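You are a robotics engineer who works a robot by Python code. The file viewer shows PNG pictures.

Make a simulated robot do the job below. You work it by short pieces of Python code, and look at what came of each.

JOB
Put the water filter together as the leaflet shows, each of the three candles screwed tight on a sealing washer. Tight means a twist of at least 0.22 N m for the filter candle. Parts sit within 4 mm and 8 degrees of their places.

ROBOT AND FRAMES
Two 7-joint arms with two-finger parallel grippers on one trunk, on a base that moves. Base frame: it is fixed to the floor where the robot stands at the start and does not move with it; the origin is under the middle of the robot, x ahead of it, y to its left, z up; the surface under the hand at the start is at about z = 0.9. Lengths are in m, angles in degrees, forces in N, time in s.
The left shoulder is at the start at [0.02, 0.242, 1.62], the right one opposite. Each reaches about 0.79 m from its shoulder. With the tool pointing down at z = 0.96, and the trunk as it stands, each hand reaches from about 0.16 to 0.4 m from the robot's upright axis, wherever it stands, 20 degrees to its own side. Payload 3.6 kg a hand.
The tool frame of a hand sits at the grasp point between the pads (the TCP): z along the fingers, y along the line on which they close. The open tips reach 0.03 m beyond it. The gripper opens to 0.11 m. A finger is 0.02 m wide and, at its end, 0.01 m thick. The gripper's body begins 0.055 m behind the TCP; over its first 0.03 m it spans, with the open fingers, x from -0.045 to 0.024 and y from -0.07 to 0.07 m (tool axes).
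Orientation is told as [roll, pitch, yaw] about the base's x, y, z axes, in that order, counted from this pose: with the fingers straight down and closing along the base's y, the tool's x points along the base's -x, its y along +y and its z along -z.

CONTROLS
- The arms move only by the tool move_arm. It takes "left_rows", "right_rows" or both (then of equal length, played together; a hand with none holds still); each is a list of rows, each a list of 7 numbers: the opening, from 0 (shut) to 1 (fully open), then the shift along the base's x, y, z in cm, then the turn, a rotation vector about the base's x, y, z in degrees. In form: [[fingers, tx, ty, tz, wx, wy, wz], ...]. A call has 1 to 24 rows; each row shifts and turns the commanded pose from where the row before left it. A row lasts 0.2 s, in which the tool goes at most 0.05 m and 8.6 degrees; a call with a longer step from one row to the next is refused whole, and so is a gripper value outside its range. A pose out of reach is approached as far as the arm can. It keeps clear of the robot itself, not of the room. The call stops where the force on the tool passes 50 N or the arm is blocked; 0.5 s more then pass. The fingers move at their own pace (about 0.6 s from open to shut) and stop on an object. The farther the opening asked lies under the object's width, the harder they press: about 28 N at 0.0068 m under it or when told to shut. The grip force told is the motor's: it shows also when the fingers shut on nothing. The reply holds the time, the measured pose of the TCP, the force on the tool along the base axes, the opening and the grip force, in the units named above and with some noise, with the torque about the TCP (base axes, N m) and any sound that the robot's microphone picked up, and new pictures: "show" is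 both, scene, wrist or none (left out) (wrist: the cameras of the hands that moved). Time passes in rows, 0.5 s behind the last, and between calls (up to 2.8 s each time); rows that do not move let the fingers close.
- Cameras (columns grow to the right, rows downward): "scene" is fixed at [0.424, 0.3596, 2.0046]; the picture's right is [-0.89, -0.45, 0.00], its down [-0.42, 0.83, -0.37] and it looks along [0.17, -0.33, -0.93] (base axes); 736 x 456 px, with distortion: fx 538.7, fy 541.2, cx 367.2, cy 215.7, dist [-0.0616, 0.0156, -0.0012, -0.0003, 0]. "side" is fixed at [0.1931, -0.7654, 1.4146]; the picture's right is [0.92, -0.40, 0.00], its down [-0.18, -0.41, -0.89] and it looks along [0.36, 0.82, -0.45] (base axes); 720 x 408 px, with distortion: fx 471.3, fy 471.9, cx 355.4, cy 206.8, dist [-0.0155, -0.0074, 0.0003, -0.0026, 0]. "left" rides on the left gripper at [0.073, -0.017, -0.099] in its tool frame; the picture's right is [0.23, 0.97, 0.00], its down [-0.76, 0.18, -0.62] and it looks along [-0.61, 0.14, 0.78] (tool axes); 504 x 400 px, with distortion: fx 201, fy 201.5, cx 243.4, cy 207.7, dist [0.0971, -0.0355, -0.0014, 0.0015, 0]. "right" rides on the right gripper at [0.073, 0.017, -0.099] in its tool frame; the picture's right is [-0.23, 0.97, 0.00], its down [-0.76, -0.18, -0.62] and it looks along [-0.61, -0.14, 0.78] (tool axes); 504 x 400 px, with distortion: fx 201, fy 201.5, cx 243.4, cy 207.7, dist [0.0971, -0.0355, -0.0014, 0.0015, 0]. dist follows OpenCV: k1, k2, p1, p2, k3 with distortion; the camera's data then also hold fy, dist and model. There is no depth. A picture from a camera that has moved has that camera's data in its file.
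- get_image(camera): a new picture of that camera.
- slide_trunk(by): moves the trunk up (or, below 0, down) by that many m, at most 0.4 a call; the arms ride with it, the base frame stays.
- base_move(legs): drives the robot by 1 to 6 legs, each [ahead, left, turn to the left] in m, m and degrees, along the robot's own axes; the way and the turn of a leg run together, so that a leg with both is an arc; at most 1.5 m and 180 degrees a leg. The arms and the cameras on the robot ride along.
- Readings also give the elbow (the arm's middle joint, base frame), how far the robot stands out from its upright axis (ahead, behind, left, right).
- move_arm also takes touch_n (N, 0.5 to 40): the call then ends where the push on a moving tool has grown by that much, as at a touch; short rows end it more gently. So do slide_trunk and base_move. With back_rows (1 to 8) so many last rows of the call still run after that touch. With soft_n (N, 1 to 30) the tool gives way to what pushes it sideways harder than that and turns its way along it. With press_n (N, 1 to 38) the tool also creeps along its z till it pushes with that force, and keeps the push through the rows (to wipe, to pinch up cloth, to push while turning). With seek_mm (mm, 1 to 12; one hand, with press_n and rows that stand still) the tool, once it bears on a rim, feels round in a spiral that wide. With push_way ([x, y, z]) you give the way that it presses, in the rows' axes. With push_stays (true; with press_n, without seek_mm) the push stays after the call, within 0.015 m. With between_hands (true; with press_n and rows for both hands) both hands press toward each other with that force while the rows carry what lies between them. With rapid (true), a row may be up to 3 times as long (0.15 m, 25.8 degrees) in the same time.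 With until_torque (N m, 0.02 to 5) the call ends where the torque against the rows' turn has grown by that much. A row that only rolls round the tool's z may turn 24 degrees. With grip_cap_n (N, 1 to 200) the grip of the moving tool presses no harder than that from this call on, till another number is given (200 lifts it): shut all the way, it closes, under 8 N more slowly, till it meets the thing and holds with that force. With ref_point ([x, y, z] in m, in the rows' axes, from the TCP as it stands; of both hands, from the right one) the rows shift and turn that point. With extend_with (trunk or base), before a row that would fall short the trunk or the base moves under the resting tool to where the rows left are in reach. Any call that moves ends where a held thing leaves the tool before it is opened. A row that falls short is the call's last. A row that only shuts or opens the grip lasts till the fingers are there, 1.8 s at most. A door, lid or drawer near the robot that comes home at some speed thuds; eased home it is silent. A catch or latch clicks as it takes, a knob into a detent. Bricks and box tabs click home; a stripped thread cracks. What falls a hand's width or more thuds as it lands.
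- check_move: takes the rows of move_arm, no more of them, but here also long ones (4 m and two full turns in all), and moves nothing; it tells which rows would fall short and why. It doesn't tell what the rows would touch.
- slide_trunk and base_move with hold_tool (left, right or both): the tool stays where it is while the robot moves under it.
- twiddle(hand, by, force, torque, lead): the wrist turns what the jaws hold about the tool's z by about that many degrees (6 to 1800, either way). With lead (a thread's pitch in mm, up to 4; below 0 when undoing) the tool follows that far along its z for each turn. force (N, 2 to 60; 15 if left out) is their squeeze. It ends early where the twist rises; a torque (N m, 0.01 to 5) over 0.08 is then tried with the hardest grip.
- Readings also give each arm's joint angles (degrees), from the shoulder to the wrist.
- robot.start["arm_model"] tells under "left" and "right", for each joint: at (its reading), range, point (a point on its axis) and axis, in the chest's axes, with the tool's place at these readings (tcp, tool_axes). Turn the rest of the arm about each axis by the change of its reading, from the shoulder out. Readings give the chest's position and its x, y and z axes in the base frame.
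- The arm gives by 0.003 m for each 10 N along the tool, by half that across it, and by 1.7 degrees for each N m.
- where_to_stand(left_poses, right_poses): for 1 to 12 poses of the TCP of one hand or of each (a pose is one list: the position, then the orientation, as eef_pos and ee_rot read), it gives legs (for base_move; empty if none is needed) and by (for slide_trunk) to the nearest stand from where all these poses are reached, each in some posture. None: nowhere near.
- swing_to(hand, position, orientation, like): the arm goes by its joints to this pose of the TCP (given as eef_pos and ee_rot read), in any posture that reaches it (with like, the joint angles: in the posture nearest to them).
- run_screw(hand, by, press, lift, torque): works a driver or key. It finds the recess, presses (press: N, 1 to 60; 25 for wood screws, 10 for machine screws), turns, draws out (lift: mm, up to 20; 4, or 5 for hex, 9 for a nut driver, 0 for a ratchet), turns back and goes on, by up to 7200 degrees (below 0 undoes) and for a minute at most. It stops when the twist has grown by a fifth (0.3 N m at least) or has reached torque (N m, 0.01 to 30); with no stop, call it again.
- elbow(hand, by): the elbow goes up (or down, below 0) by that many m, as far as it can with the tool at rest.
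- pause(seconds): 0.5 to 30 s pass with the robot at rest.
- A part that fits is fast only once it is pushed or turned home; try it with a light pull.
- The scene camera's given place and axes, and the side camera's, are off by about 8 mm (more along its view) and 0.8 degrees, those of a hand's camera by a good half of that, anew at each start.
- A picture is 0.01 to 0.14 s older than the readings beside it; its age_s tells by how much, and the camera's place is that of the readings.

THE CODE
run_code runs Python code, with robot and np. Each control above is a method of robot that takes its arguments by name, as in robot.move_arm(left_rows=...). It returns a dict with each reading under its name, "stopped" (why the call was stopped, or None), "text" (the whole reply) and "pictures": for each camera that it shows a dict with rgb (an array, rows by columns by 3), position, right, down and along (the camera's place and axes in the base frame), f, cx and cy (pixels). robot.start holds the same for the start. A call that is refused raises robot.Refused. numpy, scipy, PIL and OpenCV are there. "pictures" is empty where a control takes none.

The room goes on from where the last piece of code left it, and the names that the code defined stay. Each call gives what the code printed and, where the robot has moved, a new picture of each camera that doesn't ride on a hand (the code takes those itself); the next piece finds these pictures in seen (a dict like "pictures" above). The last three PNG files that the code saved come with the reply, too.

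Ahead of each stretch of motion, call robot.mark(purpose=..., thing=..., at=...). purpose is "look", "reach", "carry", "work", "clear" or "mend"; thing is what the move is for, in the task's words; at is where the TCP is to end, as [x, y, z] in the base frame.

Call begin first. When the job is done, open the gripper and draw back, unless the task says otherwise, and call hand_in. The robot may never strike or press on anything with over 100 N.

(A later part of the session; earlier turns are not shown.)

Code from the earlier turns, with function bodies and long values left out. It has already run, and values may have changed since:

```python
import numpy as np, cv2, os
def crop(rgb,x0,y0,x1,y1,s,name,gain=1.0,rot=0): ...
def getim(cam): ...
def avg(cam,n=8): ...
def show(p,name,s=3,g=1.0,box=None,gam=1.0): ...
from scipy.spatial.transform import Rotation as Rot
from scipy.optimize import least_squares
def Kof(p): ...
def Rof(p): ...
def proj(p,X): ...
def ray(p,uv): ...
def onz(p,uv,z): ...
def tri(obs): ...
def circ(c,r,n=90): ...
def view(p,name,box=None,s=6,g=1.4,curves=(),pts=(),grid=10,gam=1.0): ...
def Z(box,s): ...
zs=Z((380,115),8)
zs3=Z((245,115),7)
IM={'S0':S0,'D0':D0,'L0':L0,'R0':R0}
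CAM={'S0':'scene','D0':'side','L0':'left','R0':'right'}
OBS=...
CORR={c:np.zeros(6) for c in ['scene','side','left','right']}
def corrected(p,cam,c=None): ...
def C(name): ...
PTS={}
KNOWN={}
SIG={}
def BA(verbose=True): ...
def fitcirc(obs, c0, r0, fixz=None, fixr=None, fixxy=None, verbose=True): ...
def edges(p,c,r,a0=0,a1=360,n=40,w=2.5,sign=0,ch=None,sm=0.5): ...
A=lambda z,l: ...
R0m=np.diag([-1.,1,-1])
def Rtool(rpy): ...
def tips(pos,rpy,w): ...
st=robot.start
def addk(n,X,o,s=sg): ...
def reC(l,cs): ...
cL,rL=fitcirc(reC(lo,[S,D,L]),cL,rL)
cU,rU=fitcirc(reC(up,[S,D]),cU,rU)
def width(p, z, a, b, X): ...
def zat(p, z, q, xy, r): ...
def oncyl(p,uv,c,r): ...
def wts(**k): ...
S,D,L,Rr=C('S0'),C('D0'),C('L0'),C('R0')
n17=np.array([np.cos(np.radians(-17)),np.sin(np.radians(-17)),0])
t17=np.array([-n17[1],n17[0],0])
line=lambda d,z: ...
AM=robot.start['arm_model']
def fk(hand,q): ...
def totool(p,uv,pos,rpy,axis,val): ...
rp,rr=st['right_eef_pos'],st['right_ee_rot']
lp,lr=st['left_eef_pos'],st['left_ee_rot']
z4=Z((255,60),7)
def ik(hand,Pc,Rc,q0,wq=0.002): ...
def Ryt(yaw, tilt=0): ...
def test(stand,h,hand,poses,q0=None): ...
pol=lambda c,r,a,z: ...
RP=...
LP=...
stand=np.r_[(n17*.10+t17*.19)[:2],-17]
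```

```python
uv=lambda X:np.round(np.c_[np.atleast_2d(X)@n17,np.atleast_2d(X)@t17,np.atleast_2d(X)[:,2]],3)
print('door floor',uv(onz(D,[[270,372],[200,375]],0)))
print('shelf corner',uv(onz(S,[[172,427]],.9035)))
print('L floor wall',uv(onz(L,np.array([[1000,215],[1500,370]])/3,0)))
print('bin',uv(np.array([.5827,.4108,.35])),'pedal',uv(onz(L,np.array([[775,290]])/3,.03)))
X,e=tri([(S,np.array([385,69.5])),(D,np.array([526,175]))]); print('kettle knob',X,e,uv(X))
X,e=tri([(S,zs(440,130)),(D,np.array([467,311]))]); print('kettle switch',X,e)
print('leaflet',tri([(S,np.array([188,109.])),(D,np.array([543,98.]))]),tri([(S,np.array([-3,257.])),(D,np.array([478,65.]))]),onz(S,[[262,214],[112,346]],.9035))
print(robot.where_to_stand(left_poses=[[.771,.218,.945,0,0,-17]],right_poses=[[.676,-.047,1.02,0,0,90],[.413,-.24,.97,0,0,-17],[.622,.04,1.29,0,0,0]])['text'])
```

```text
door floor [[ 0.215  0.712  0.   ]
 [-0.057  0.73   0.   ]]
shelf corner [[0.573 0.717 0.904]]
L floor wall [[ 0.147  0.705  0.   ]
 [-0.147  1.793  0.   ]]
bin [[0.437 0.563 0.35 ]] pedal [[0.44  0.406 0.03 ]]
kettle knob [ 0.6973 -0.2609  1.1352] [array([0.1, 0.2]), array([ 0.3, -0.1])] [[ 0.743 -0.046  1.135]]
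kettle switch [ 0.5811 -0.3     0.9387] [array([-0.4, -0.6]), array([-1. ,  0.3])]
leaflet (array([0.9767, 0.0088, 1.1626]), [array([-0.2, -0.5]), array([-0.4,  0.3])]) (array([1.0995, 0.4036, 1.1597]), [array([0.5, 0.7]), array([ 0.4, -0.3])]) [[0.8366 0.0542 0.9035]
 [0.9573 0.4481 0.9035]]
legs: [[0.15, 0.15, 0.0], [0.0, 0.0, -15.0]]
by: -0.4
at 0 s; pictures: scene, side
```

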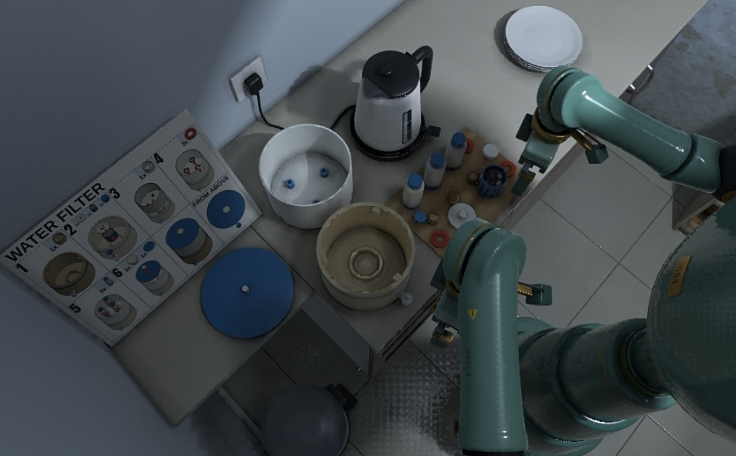

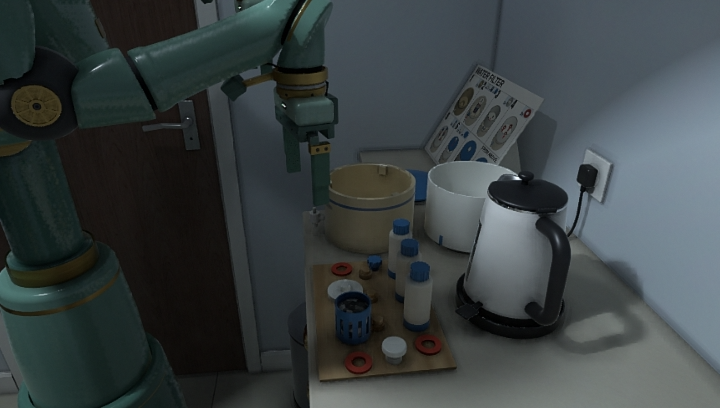

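```python
STATE=dict(robot.start)
def upd(r):
    for k,v in r.items():
        if k not in('pictures',): STATE[k]=v
    return r
def pos(h): return np.array(STATE[h+'_eef_pos'],float)
def rot(h): return Rtool(STATE[h+'_ee_rot'])
def brief(r,h):
    print('t',r.get('time_s'),'stop:',r.get('stopped'),'| pos',r[h+'_eef_pos'],'rot',r[h+'_ee_rot'],'F',r[h+'_ft_force'],'T',r[h+'_wrist_torque'],'w',r[h+'_width'],'gf',r[h+'_grip_force'],'q',r[h+'_joint angles'],'elb',r[h+'_elbow'])
    known=('left_','right_','time_s','trunk travel','robot x','stands out','chest ')
    ex=[l for l in r['text'].split('\n') if not l.startswith(known)]
    if ex: print('   ',ex)
tgt=(n17*.10+t17*.175)[:2]; th=np.radians(-15.3)
V=np.array([[np.sin(th)/th,-(1-np.cos(th))/th],[(1-np.cos(th))/th,np.sin(th)/th]])
leg=np.linalg.solve(V,Rot.from_euler('z',-.3,degrees=True).as_matrix()[:2,:2]@tgt); print(tgt,leg)
robot.mark(purpose='reach',thing='mineral basket',at=[.413,-.24,.975])
r=upd(robot.base_move(legs=[[float(leg[0]),float(leg[1]),-15.3]])); print(r['text'])
```

```text
[0.1468 0.1381] [0.1283 0.1562]
time_s: 1.9
left_eef_pos: [0.5588, 0.1707, 1.2717]
left_ee_rot: [-0.1, 0.1, -15.2]
left_ft_force: [0.0, 0.1, -0.9]
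left_wrist_torque: [-0.01, 0.06, -0.01]
left_width: 0.1101
left_grip_force: 0.1
left_joint angles: [48.4, 32.5, -66.5, 105.1, 97.1, -119.4, 103.8]
left_elbow: [0.4785, 0.4485, 1.4467]
right_eef_pos: [0.4542, -0.1391, 1.1782]
right_ee_rot: [0.0, 0.2, -15.2]
right_ft_force: [1.2, -0.4, 0.1]
right_wrist_torque: [-0.02, 0.01, 0.04]
right_width: 0.1101
right_grip_force: 0.0
right_joint angles: [6.7, -3.5, -7.0, 99.4, 47.9, -135.4, 57.2]
right_elbow: [0.172, -0.1003, 1.3163]
trunk travel left (down, up): [-0.734, 0.03]
robot x, y, heading: [0.1466, 0.1355, -15.1]
stands out: [0.444, 0.3, 0.46, 0.295]
chest position: [0.1509, 0.1365, 1.6204]
chest axes: [[0.9648, -0.2629, -0.0019], [0.2629, 0.9648, -0.0019], [0.0024, 0.0014, 1.0]]
at 2 s; pictures: scene, side
```

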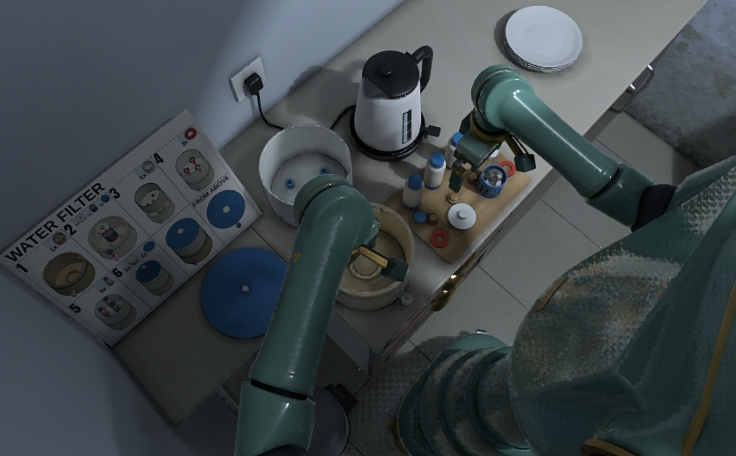

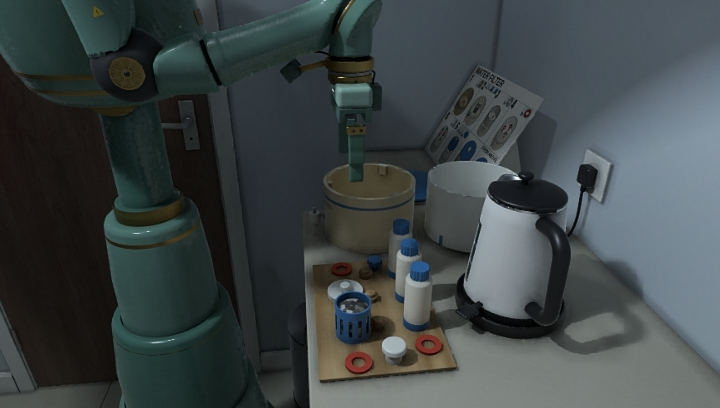

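```python
def snap(name,cam,n=4):
    rs=[robot.get_image(camera=cam) for _ in range(n)]; ims=[r['pictures'][cam] for r in rs]
    p=dict(ims[-1]); p['rgbf']=np.mean([i['rgb'].astype(float) for i in ims],0)
    for k in('position','right','down','along'): p[k]=np.mean([i[k] for i in ims],0)
    if cam in('left','right') and cam+'_eef_pos' in rs[-1]:
        p['tcp']=np.mean([r[cam+'_eef_pos'] for r in rs],0); p['rpy']=np.array(rs[-1][cam+'_ee_rot'])
    p['sd']=np.std([i['position'] for i in ims],0)
    IM[name]=p; CAM[name]=cam; return C(name)
print(robot.get_image(camera='right').keys())
snap('R1','right'); snap('L1','left'); snap('S1','scene'); snap('D1','side'); print(IM['R1']['sd'],IM['R1']['position'])
r=upd(robot.slide_trunk(by=-0.10)); brief(r,'right'); brief(r,'left'); print(r['chest position'],r['chest axes'])
snap('R2','right'); snap('L2','left')
allp=lambda:[v for k,v in PTS.items() if not k.startswith(('lt','rt'))]
view(C('R1'),'a.png',(100,20,504,260),3,g=1.6,pts=allp(),grid=20)
view(C('R2'),'b.png',(60,0,504,260),3,g=1.6,pts=allp(),grid=20)
view(C('L2'),'c.png',(0,0,400,260),3,g=1.6,pts=allp(),grid=20)
```

```text
dict_keys(['stopped', 'text', 'taken', 'pictures'])
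[0. 0. 0.] [ 0.3882 -0.1025  1.277 ]
t 3.7 stop: None | pos [0.4527, -0.1398, 1.0788] rot [0.0, 0.0, -15.1] F [0.2, 0.3, 0.1] T [0.01, 0.01, 0.01] w 0.1101 gf 0.2 q [6.7, -3.6, -6.8, 99.8, 48.0, -135.7, 57.2] elb [0.1714, -0.0999, 1.215]
t 3.7 stop: None | pos [0.5564, 0.1699, 1.1733] rot [0.0, 0.0, -15.1] F [0.0, -0.2, -0.8] T [0.0, 0.03, -0.01] w 0.1101 gf 0.1 q [64.0, 35.9, -86.3, 105.5, 98.0, -101.8, 101.8] elb [0.507, 0.4546, 1.4021]
[0.1495, 0.1343, 1.5204] [[0.965, -0.2623, -0.0043], [0.2623, 0.965, -0.0002], [0.0042, -0.0009, 1.0]]
at 4 s; pictures: scene, side, a.png, b.png, c.png
```

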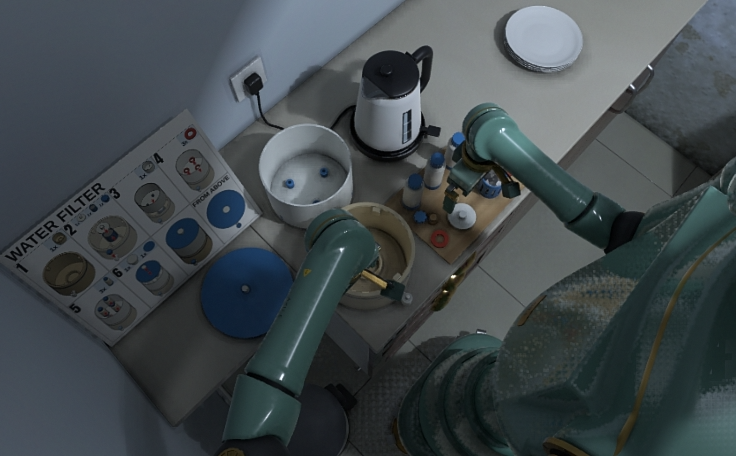

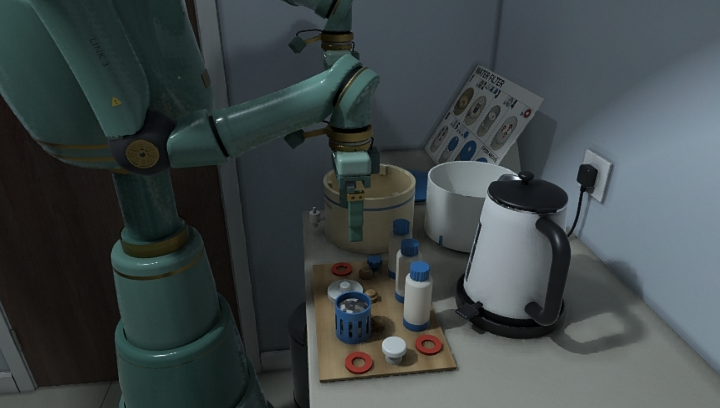

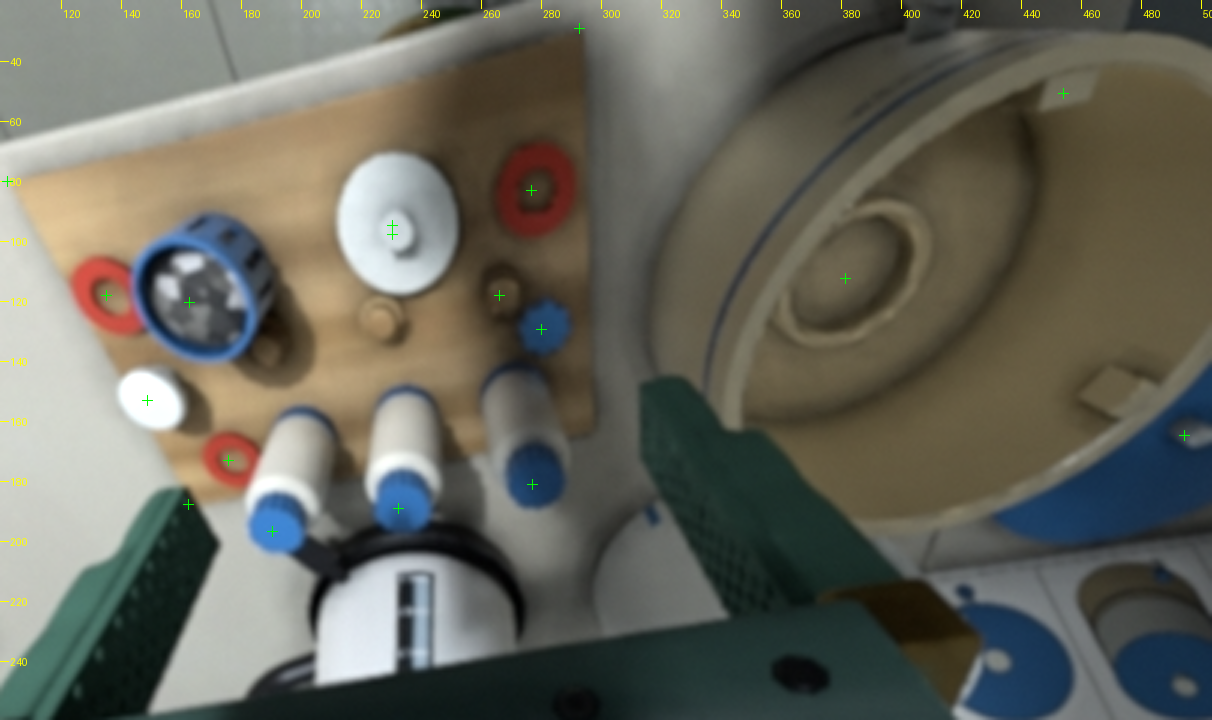

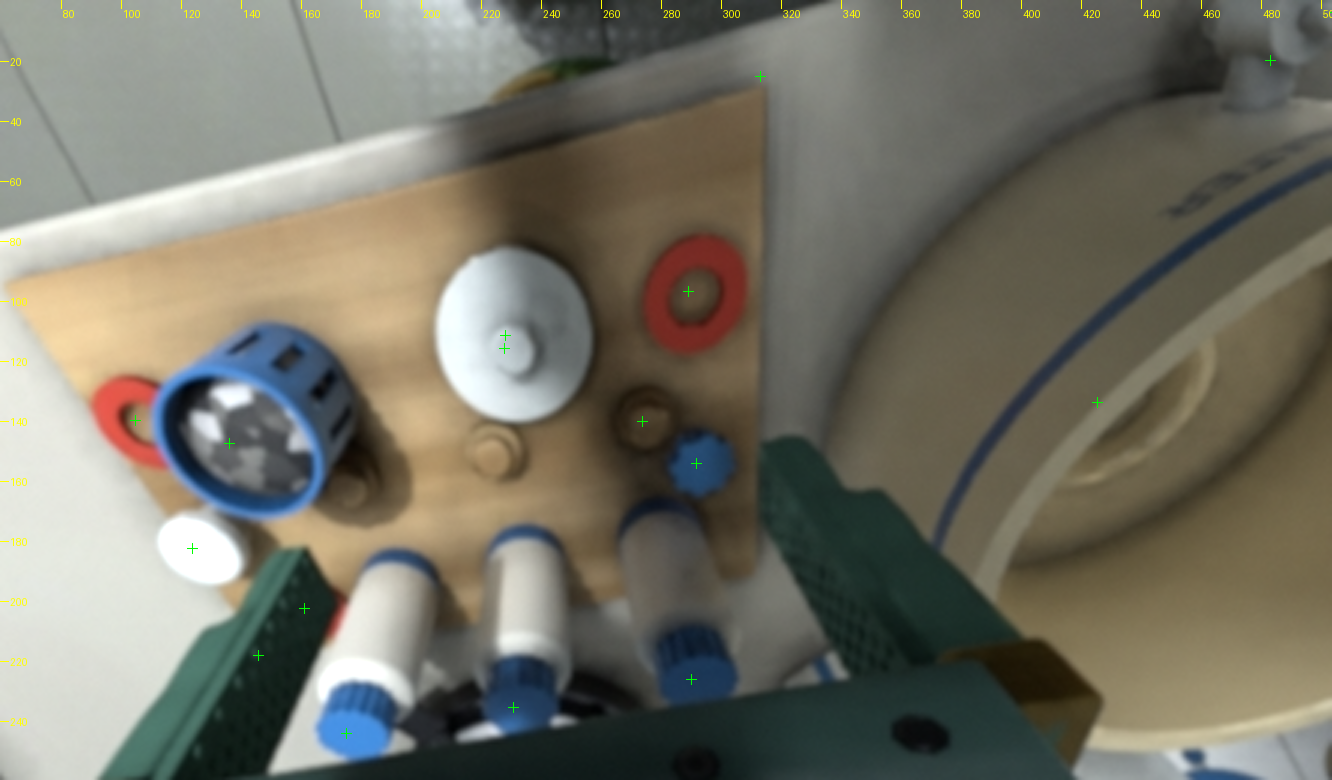

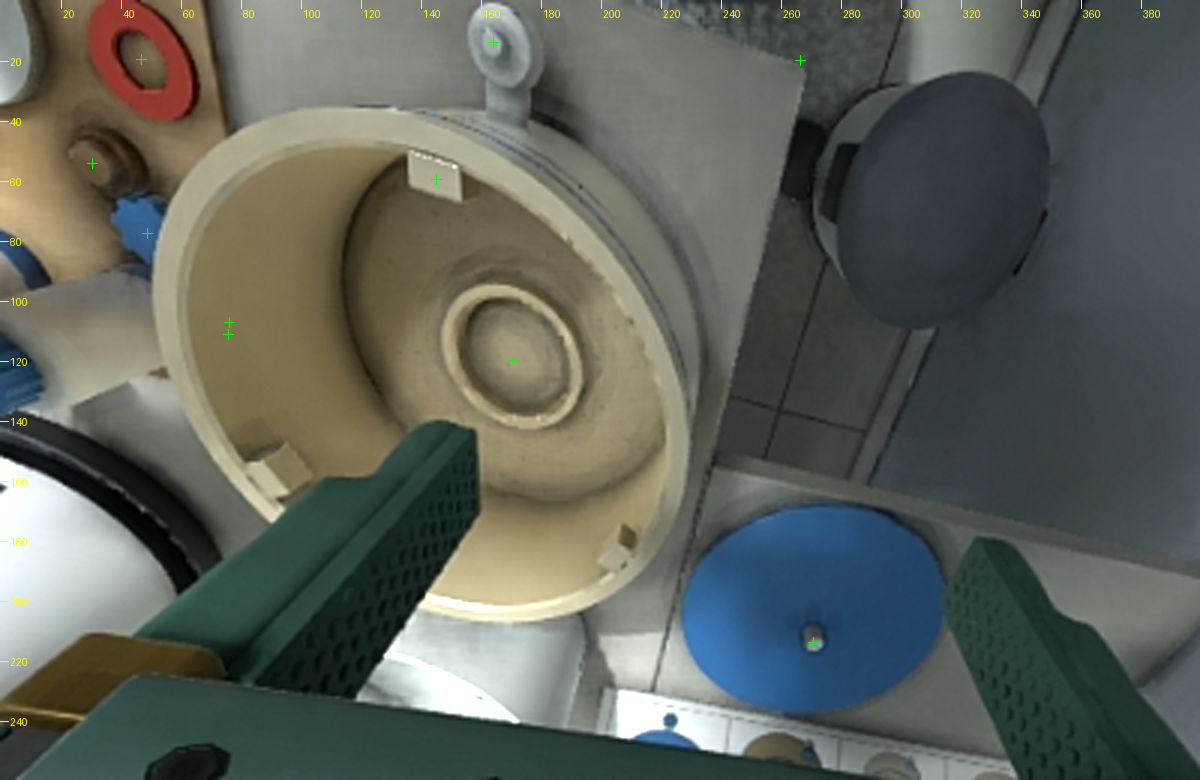

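```python
r=upd(robot.slide_trunk(by=-0.21,hold_tool='both')); brief(r,'right'); brief(r,'left'); print(r['chest position'],r['chest axes'],r['stands out'],r['robot x, y, heading'])
snap('R3','right'); snap('L3','left'); snap('S3','scene'); snap('D3','side')
view(C('R3'),'a.png',(50,10,330,260),5,g=1.5,pts=allp())
view(C('L3'),'b.png',(0,0,330,250),4,g=1.5,pts=allp())
view(C('R1'),'c.png',(90,20,310,215),6,g=1.5,pts=allp())
```

```text
t 4.6 stop: None | pos [0.4527, -0.1399, 1.0785] rot [0.0, 0.0, -15.1] F [0.3, 0.2, -0.3] T [0.01, 0.02, -0.01] w 0.1101 gf 0.1 q [6.8, -4.7, -5.9, 101.2, 48.7, -138.6, 58.0] elb [0.1764, -0.0928, 1.2075]
    ['right hand out of reach, approached as far as the arm can: row 1']
t 4.6 stop: None | pos [0.5565, 0.1697, 1.1731] rot [0.0, 0.0, -15.1] F [-0.6, -0.7, -0.1] T [-0.03, 0.03, 0.01] w 0.1101 gf 0.0 q [65.4, 36.1, -86.6, 106.4, 99.4, -102.3, 102.6] elb [0.5085, 0.4553, 1.397]
    ['right hand out of reach, approached as far as the arm can: row 1']
[0.1491, 0.1333, 1.5119] [[0.965, -0.2623, -0.005], [0.2623, 0.965, -0.0001], [0.0049, -0.0012, 1.0]] [0.441, 0.3, 0.464, 0.299] [0.1462, 0.1352, -15.1]
at 5 s; pictures: scene, side, a.png, b.png, c.png
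```

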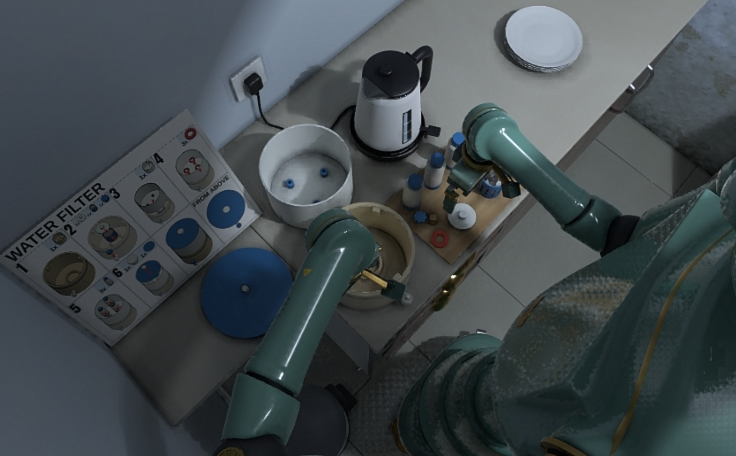

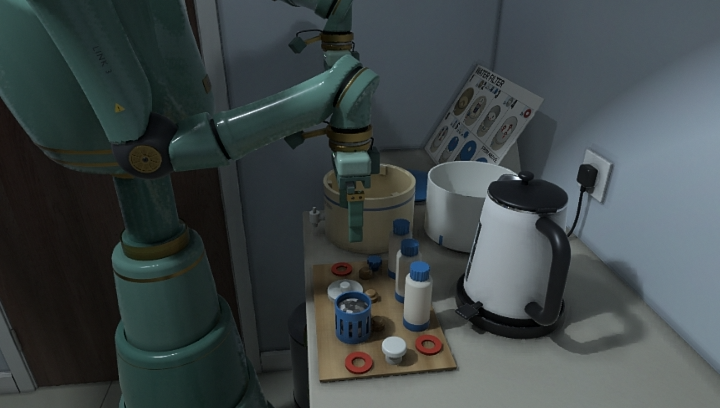

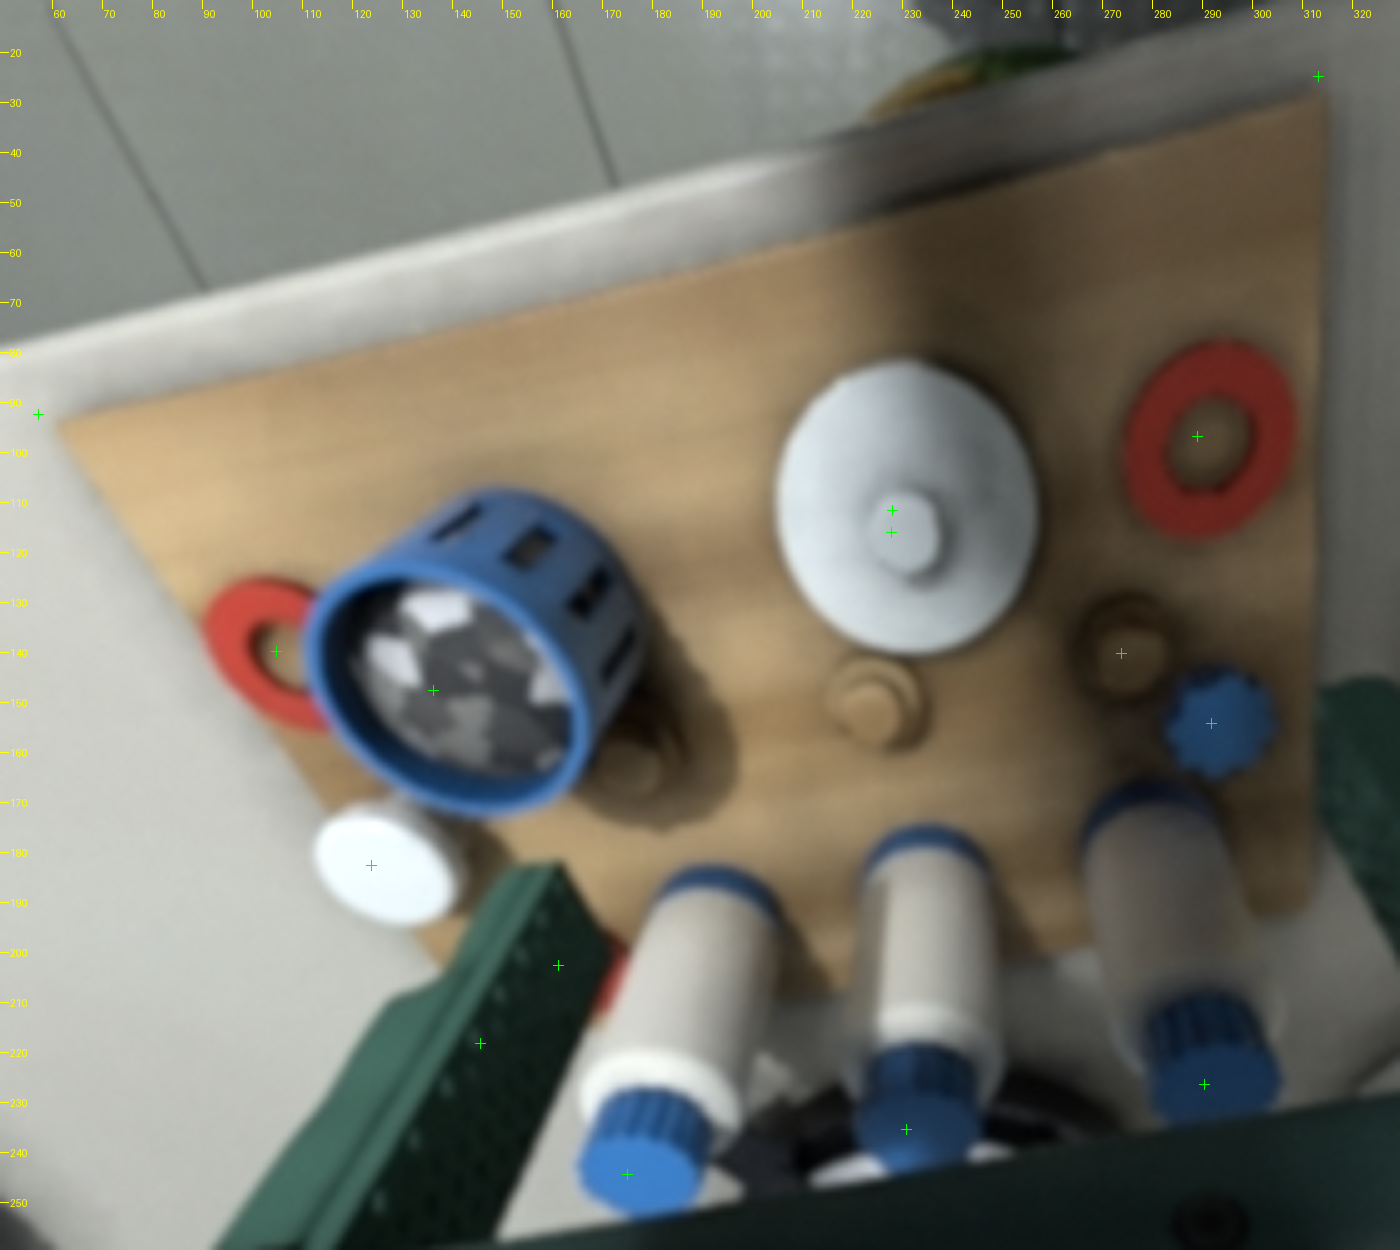

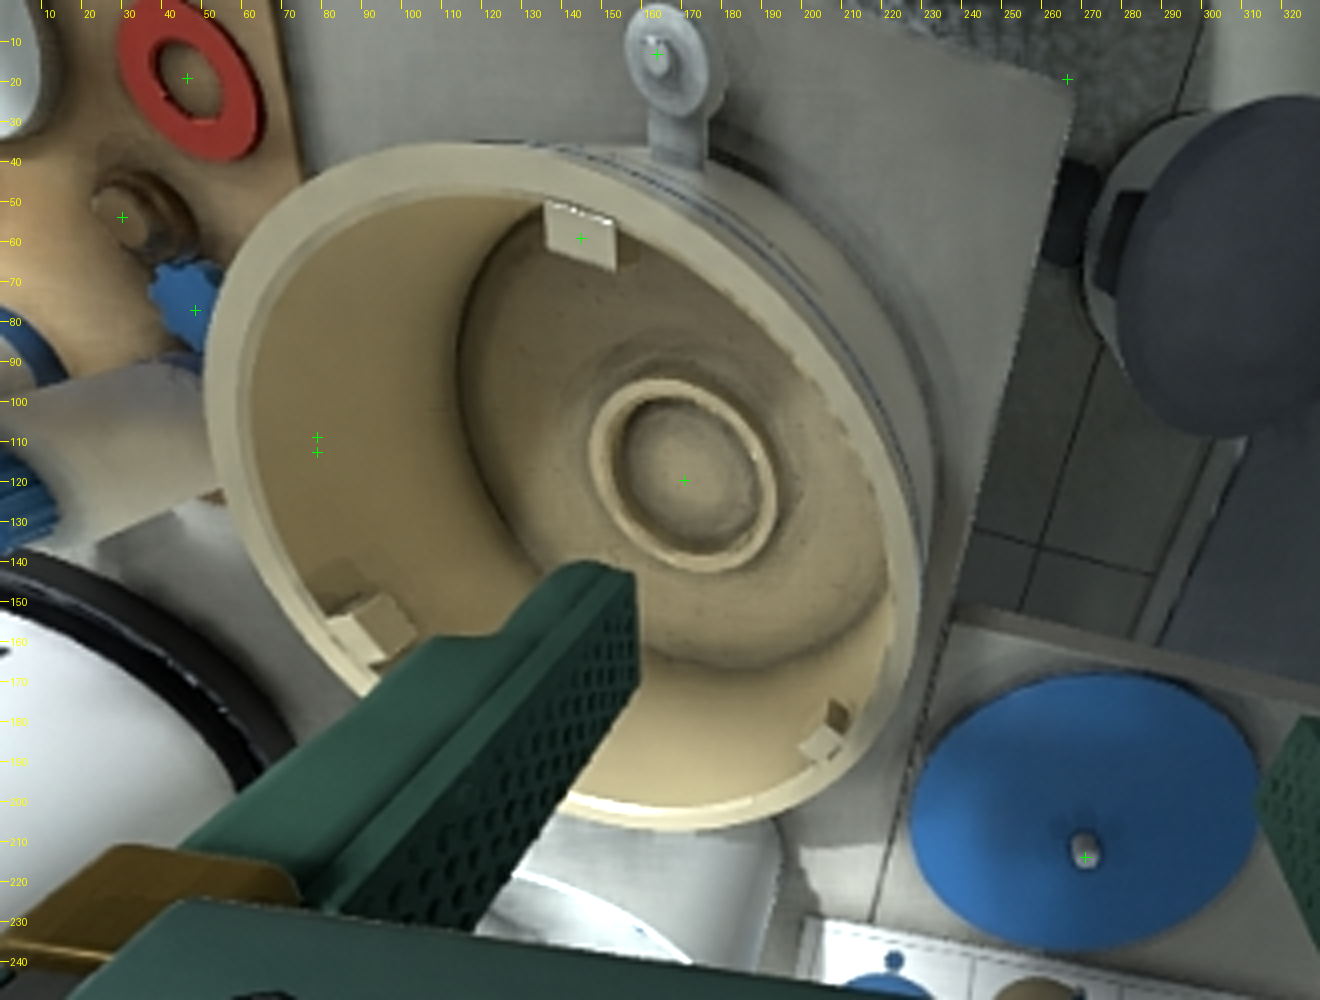

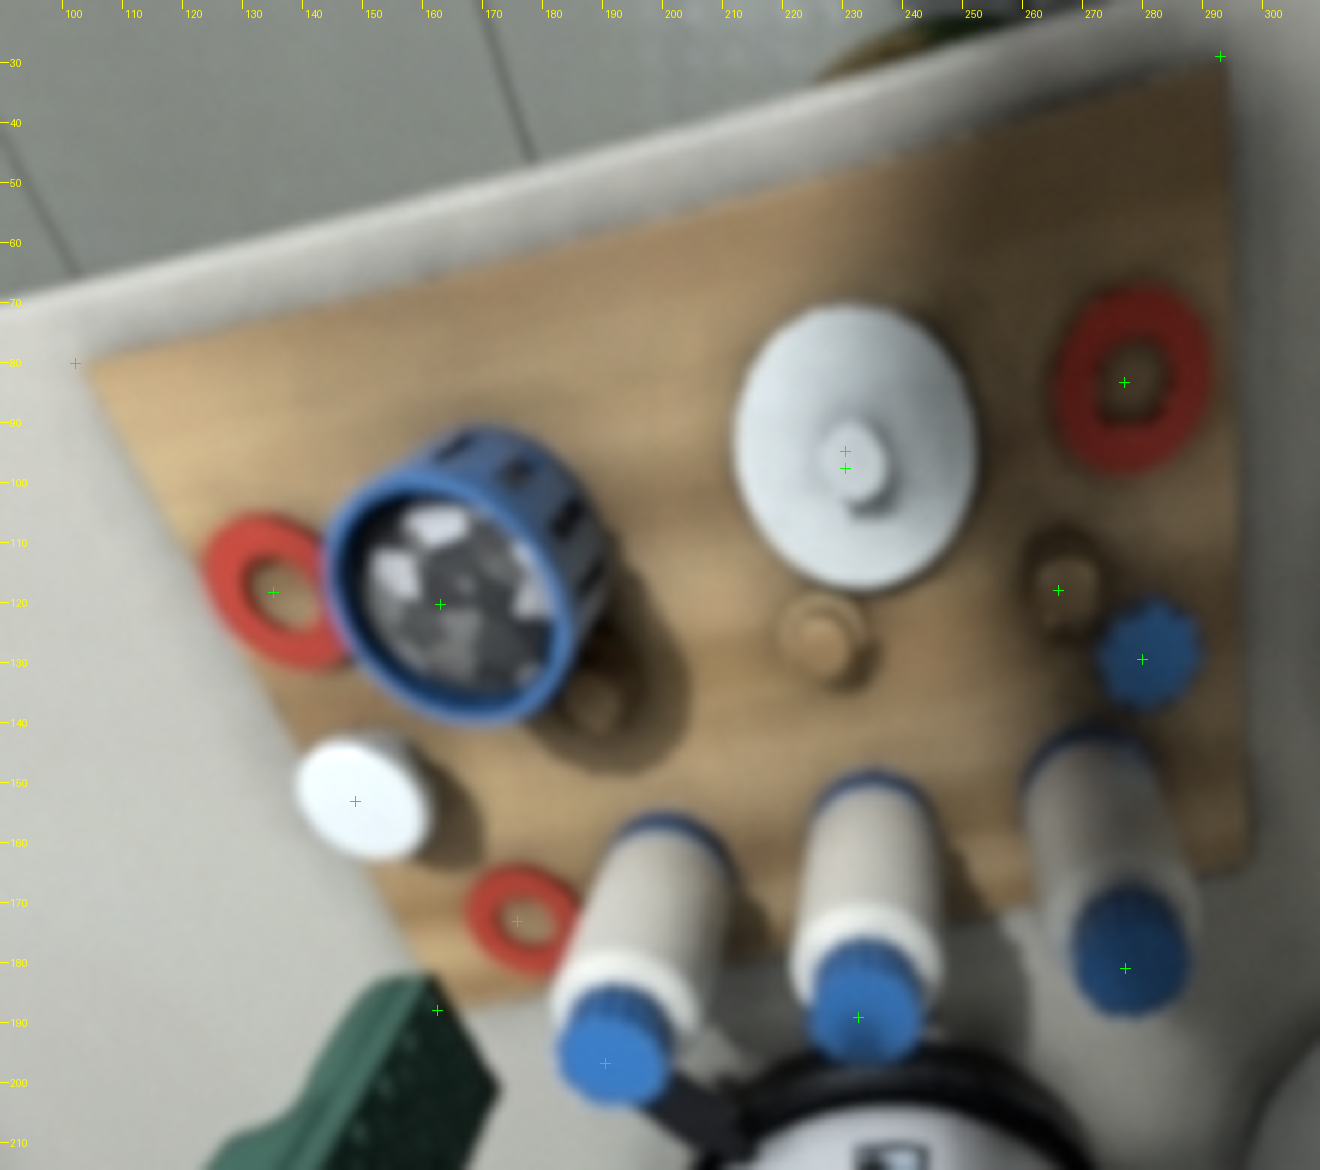

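```python
za_=Z((50,10),5); zb_=Z((0,0),4); zc_=Z((90,20),6)
def addo(im,z,d):
    for k,q in d.items(): OBS.setdefault(k,{})[im]=z(*q)
addo('R3',za_,dict(w1=(1210,439),capd=(908,507),caph=(905,530),tapknob=(1219,727),knob=(386,868),basket=(447,688),cC=(641,1175),bNR=(56,426),bNL=(1326,94),bFL=(1310,912)))
addo('R1',zc_,dict(w1=(1133,380),capd=(855,447),caph=(852,463),tapknob=(1149,656),knob=(363,800),basket=(447,598),cC=(613,1060),cB=(865,1020),cA=(1132,970),bNR=(82,367),bNL=(1229,62),w3=(526,919),w2=(282,591),bFL=(1254,866)))
addo('L3',zb_,dict(w1=(190,77),lug0=(580,236),ring=(684,475),lidpin=(1087,858),stem=(654,57),lug1=(820,744),lug2=(358,639)))
addo('S0',zs3,dict(lug2=(920,660),lug1=(553,1005)))
RAD=dict(w1=.02,w2=.02,w3=.02,capd=.031,caph=.009,tapknob=.014,knob=.018,basket=.0275,cA=.0145,cB=.0145,cC=.0145,ring=.033)
SAMEZ=[(['bFR','bNR','bNL','bFL'],0.0005),(['w1','w2','w3'],0.0003),(['cA','cB','cC'],0.0003),(['lug0','lug1','lug2'],.0003)]
_a=np.linspace(0,2*np.pi,24,endpoint=False); _u=np.c_[np.cos(_a),np.sin(_a),0*_a]
def projc(q,X,r):
    uv=proj(q,(X[:,None,:]+r[:,None,None]*_u[None]).reshape(-1,3)).reshape(len(X),24,2)
    x,y=uv[...,0],uv[...,1]; m=uv.mean(1); x=x-m[:,:1]; y=y-m[:,1:]
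    x1,y1=np.roll(x,-1,1),np.roll(y,-1,1); cr=x*y1-x1*y; Aa=cr.sum(1)
    return m+np.c_[((x+x1)*cr).sum(1),((y+y1)*cr).sum(1)]/(3*Aa[:,None])
IMC={}; BOFF=np.zeros(3)
def imcam(i,cc,ic,boff):
    q=corrected(IM[i],CAM[i],cc)
    if CAM[i] in('left','right'):
        q=corrected(q,None,ic)
        if not i.endswith('0') or len(i)>2:
            Rz=Rot.from_euler('z',boff[2]).as_matrix(); o=np.array([.146,.135,0])
            q['position']=Rz@(q['position']-o)+o+[boff[0],boff[1],0]
            for k in('right','down','along'): q[k]=Rz@q[k]
    return q
def C(name): return imcam(name,CORR[CAM[name]],IMC.get(name,np.zeros(6)),BOFF)
def BA(verbose=True,sb=(.003,.003),sp=(.0003,.001)):
    global BOFF
    cams=list(CORR); names=list(OBS); byim={}
    for j,n in enumerate(names):
        for i,uv in OBS[n].items(): byim.setdefault(i,[]).append((j,uv))
    hims=[i for i in byim if CAM[i] in('left','right')]; n0=27+6*len(hims)
    x0=np.r_[np.concatenate([CORR[c] for c in cams]),BOFF,np.concatenate([IMC.get(i,np.zeros(6)) for i in hims]),np.concatenate([PTS[n] if n in PTS else tri([(C(i),uv) for i,uv in OBS[n].items()])[0] for n in names])]
    rad=np.array([RAD.get(n,.0005) for n in names])
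    def res(x,split=False):
        cc={c:x[6*k:6*k+6] for k,c in enumerate(cams)}; bo=x[24:27]; ic={i:x[27+6*k:33+6*k] for k,i in enumerate(hims)}
        X=x[n0:].reshape(-1,3); r=[]; d={}
        for i,l in byim.items():
            q=imcam(i,cc[CAM[i]],ic.get(i),bo); js=[j for j,_ in l]
            e=projc(q,X[js],rad[js])-np.array([uv for _,uv in l]); d[i]=e
            r.append(e.ravel()/SIG.get(i,0.4))
        if split: return d
        for c in cams:
            s=(0.005,0.009) if c in('scene','side') else (0.003,0.005)
            r.append(cc[c][:3]/(s[0]*np.array([1,1,1.6]))); r.append(cc[c][3:]/s[1])
        r.append(bo/[sb[0],sb[0],sb[1]])
        for i in hims: r.append(ic[i]/np.repeat(sp,3))
        for g,s in SAMEZ:
            z=np.array([X[names.index(n),2] for n in g]); r.append((z-z.mean())/s)
        for n,(k,s) in KNOWN.items():
            e=(X[names.index(n)]-k)/s; r.append(e[~np.isnan(e)])
        return np.concatenate(r)
    sol=least_squares(res,x0,loss='soft_l1',f_scale=2.0,x_scale=0.001,max_nfev=25)
    for k,c in enumerate(cams): CORR[c]=sol.x[6*k:6*k+6]
    BOFF=sol.x[24:27]
    for k,i in enumerate(hims): IMC[i]=sol.x[27+6*k:33+6*k]
    sd=np.sqrt(np.diag(np.linalg.inv(sol.jac.T@sol.jac)))
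    for j,n in enumerate(names): PTS[n]=sol.x[n0+3*j:n0+3+3*j]
    if verbose:
        print('cost',sol.cost,'BOFF',BOFF,sd[24:27])
        for c in cams: print(c,np.round(CORR[c][:3]*1000,1),np.round(np.degrees(CORR[c][3:]),2))
        d=res(sol.x,True)
        for i,l in byim.items():
            print(i,'rms %.2f'%np.sqrt((d[i]**2).mean()),[(names[j],np.round(e,1).tolist()) for (j,_),e in zip(l,d[i]) if np.abs(e).max()>0.9], np.round(IMC.get(i,np.zeros(6))*1000,1))
        if verbose>1 or verbose is True:
          for j,n in enumerate(names):
            if n not in KNOWN: print(n,PTS[n],np.round(sd[n0+3*j:n0+3+3*j]*1000,1))
BA(verbose=1 if False else 2,sb=(1e-5,1e-5)); print('-----'); BA(verbose=2)
```

```text
cost 62.5263590324531 BOFF [-0. -0. -0.] [0. 0. 0.]
scene [  4.1  -2.5 -12. ] [-0.59  0.02  0.83]
side [ 0.1 -5.8 -8.2] [ 0.29  0.25 -0.17]
left [-0.8  1.7  7.6] [ 0.09  0.41 -0.08]
right [ 2.9 -0.1 -5. ] [ 0.69 -0.48 -0.41]
S0 rms 0.27 [] [0. 0. 0. 0. 0. 0.]
D0 rms 0.21 [] [0. 0. 0. 0. 0. 0.]
R0 rms 0.31 [('bNL', [-0.3, 1.1])] [ 0.5 -0.   0.2  0.3 -1.5 -0.8]
L0 rms 0.20 [] [-0.1 -0.1  0.  -0.4  0.4 -0.2]
R1 rms 0.20 [] [0.  0.1 0.1 0.9 0.  0.1]
R3 rms 0.26 [] [-0.5 -0.1 -0.4 -0.8  1.1  0.4]
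L3 rms 0.24 [] [ 0.1  0.1  0.   0.5 -0.1  0.2]
cA [ 0.5572 -0.1274  1.0175] [0.8 0.6 1. ]
cB [ 0.5372 -0.1941  1.0175] [0.7 0.6 1. ]
cC [ 0.5174 -0.2604  1.0173] [0.8 0.7 0.9]
knob [ 0.4472 -0.3157  0.935 ] [0.8 0.9 1.2]
basket [ 0.4149 -0.2402  0.9683] [0.6 0.7 1. ]
w1 [ 0.4621 -0.0742  0.9129] [0.7 0.6 1.1]
w2 [ 0.3961 -0.3039  0.9129] [0.8 0.9 1.1]
w3 [ 0.5075 -0.3137  0.9128] [1.  1.  1.2]
tapknob [ 0.5209 -0.095   0.931 ] [0.8 0.6 1.3]
caph [ 0.4407 -0.144   0.9286] [0.7 0.7 1.7]
capd [ 0.4407 -0.1437  0.9181] [0.7 0.6 1.2]
peg1 [ 0.4951 -0.1086  0.9242] [0.9 0.8 1.7]
bFR [ 0.524  -0.3669  0.9065] [1.1 1.1 1.2]
bNR [ 0.335  -0.3093  0.9065] [0.8 0.9 1.1]
bNL [ 0.4175 -0.033   0.9063] [0.7 0.7 1.2]
stem [0.4657 0.0882 0.966 ] [0.7 0.6 1.2]
lidpin [0.7732 0.2201 0.9331] [2.1 1.2 2.7]
ring [0.5775 0.0543 0.9304] [1.2 1.1 3. ]
lug0 [0.4991 0.0781 1.0248] [0.6 0.6 1. ]
ccorner [0.4712 0.2015 0.9007] [1.2 1.4 1.9]
bFL [ 0.6104 -0.0894  0.9064] [1.4 0.9 1.3]
lug1 [0.6389 0.1107 1.0247] [1.1 0.8 1.1]
lug2 [ 0.5968 -0.0266  1.0247] [0.9 1.  1.1]
-----
cost 60.512385531846874 BOFF [-0.0009 -0.001  -0.0002] [0.0007 0.0008 0.0015]
scene [ 3.5 -2.7 -8.8] [-0.58 -0.07  0.83]
side [ 0.4 -5.7 -5.7] [ 0.27  0.3  -0.26]
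left [-0.5  1.8  7.9] [ 0.01  0.5  -0.09]
right [ 3.3  0.2 -5.1] [ 0.61 -0.52 -0.43]
S0 rms 0.27 [] [0. 0. 0. 0. 0. 0.]
D0 rms 0.20 [] [0. 0. 0. 0. 0. 0.]
R0 rms 0.30 [('bNL', [-0.3, 1.1])] [ 0.2 -0.   0.2  0.1 -0.7 -0.6]
L0 rms 0.21 [] [-0.1 -0.1 -0.  -0.7  0.7 -0.2]
R1 rms 0.21 [] [ 0.1  0.1  0.2  1.  -0.3  0. ]
R3 rms 0.26 [] [-0.3 -0.1 -0.5 -0.8  0.8  0.4]
L3 rms 0.25 [] [ 0.1  0.2  0.1  0.7 -0.4  0.2]
cA [ 0.5562 -0.1275  1.0181] [0.9 0.7 1. ]
cB [ 0.5362 -0.1941  1.0182] [0.9 0.8 1. ]
cC [ 0.5164 -0.2601  1.0179] [0.9 0.8 1. ]
knob [ 0.4463 -0.3151  0.936 ] [0.9 1.  1.2]
basket [ 0.4142 -0.24    0.9693] [0.7 0.8 1.1]
w1 [ 0.4612 -0.0744  0.9141] [0.9 0.7 1.3]
w2 [ 0.3954 -0.3034  0.914 ] [0.9 1.  1.3]
w3 [ 0.5064 -0.3131  0.9139] [1.2 1.1 1.3]
tapknob [ 0.5198 -0.0952  0.932 ] [1.  0.7 1.4]
caph [ 0.4398 -0.144   0.9297] [0.9 0.7 1.8]
capd [ 0.4399 -0.1437  0.9193] [0.8 0.7 1.4]
peg1 [ 0.4941 -0.1087  0.9253] [1.1 0.9 1.8]
bFR [ 0.5227 -0.3663  0.9076] [1.3 1.3 1.4]
bNR [ 0.3345 -0.3087  0.9077] [0.9 1.  1.3]
bNL [ 0.4167 -0.0333  0.9075] [0.9 0.7 1.3]
stem [0.4649 0.0876 0.967 ] [0.9 0.8 1.3]
lidpin [0.7713 0.2187 0.9339] [2.4 1.5 2.8]
ring [0.5763 0.0537 0.9316] [1.4 1.2 3. ]
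lug0 [0.4983 0.0775 1.0255] [0.8 0.7 1.1]
ccorner [0.4703 0.2005 0.9019] [1.4 1.5 2. ]
bFL [ 0.6089 -0.0896  0.9076] [1.6 1.1 1.4]
lug1 [0.6376 0.1099 1.0254] [1.4 1.  1.1]
lug2 [ 0.5956 -0.027   1.0254] [1.1 1.1 1.1]
at 5 s; pictures: none, as the robot has not moved
```

```python
BA(verbose=False,sb=(1e-5,1e-5))
r=upd(robot.elbow(hand='right',by=0.14)); brief(r,'right')
if r['right_elbow'][2]>1.27:
    r=upd(robot.slide_trunk(by=-0.20,hold_tool='both')); brief(r,'right'); brief(r,'left'); print(r['chest position'],r['chest axes'],r['stands out'],r['robot x, y, heading'])
```

```text
t 6.8 stop: None | pos [0.4518, -0.1403, 1.077] rot [-0.1, 0.0, -15.1] F [0.4, -0.4, 0.2] T [-0.02, 0.01, 0.01] w 0.1101 gf 0.1 q [49.9, 40.3, -83.2, 101.1, 83.2, -92.1, 90.4] elb [0.2482, -0.3288, 1.3489]
t 10.2 stop: None | pos [0.4528, -0.1398, 1.0776] rot [0.0, 0.0, -15.1] F [0.0, 0.6, -0.9] T [0.02, 0.02, 0.0] w 0.1101 gf 0.0 q [77.8, 48.2, -81.0, 123.9, 117.9, -114.5, 112.5] elb [0.282, -0.3734, 1.2606]
t 10.2 stop: None | pos [0.557, 0.1702, 1.1721] rot [0.0, 0.0, -15.2] F [-0.5, -1.0, 0.2] T [-0.01, -0.01, -0.02] w 0.1101 gf 0.0 q [96.5, 39.0, -84.0, 117.1, 135.8, -118.2, 118.5] elb [0.5453, 0.4557, 1.3289]
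[0.1674, 0.1294, 1.3138] [[0.9634, -0.2619, -0.0581], [0.2623, 0.965, 0.0], [0.056, -0.0153, 0.9983]] [0.445, 0.3, 0.479, 0.521] [0.1462, 0.1352, -15.1]
at 10 s; pictures: scene, side
```

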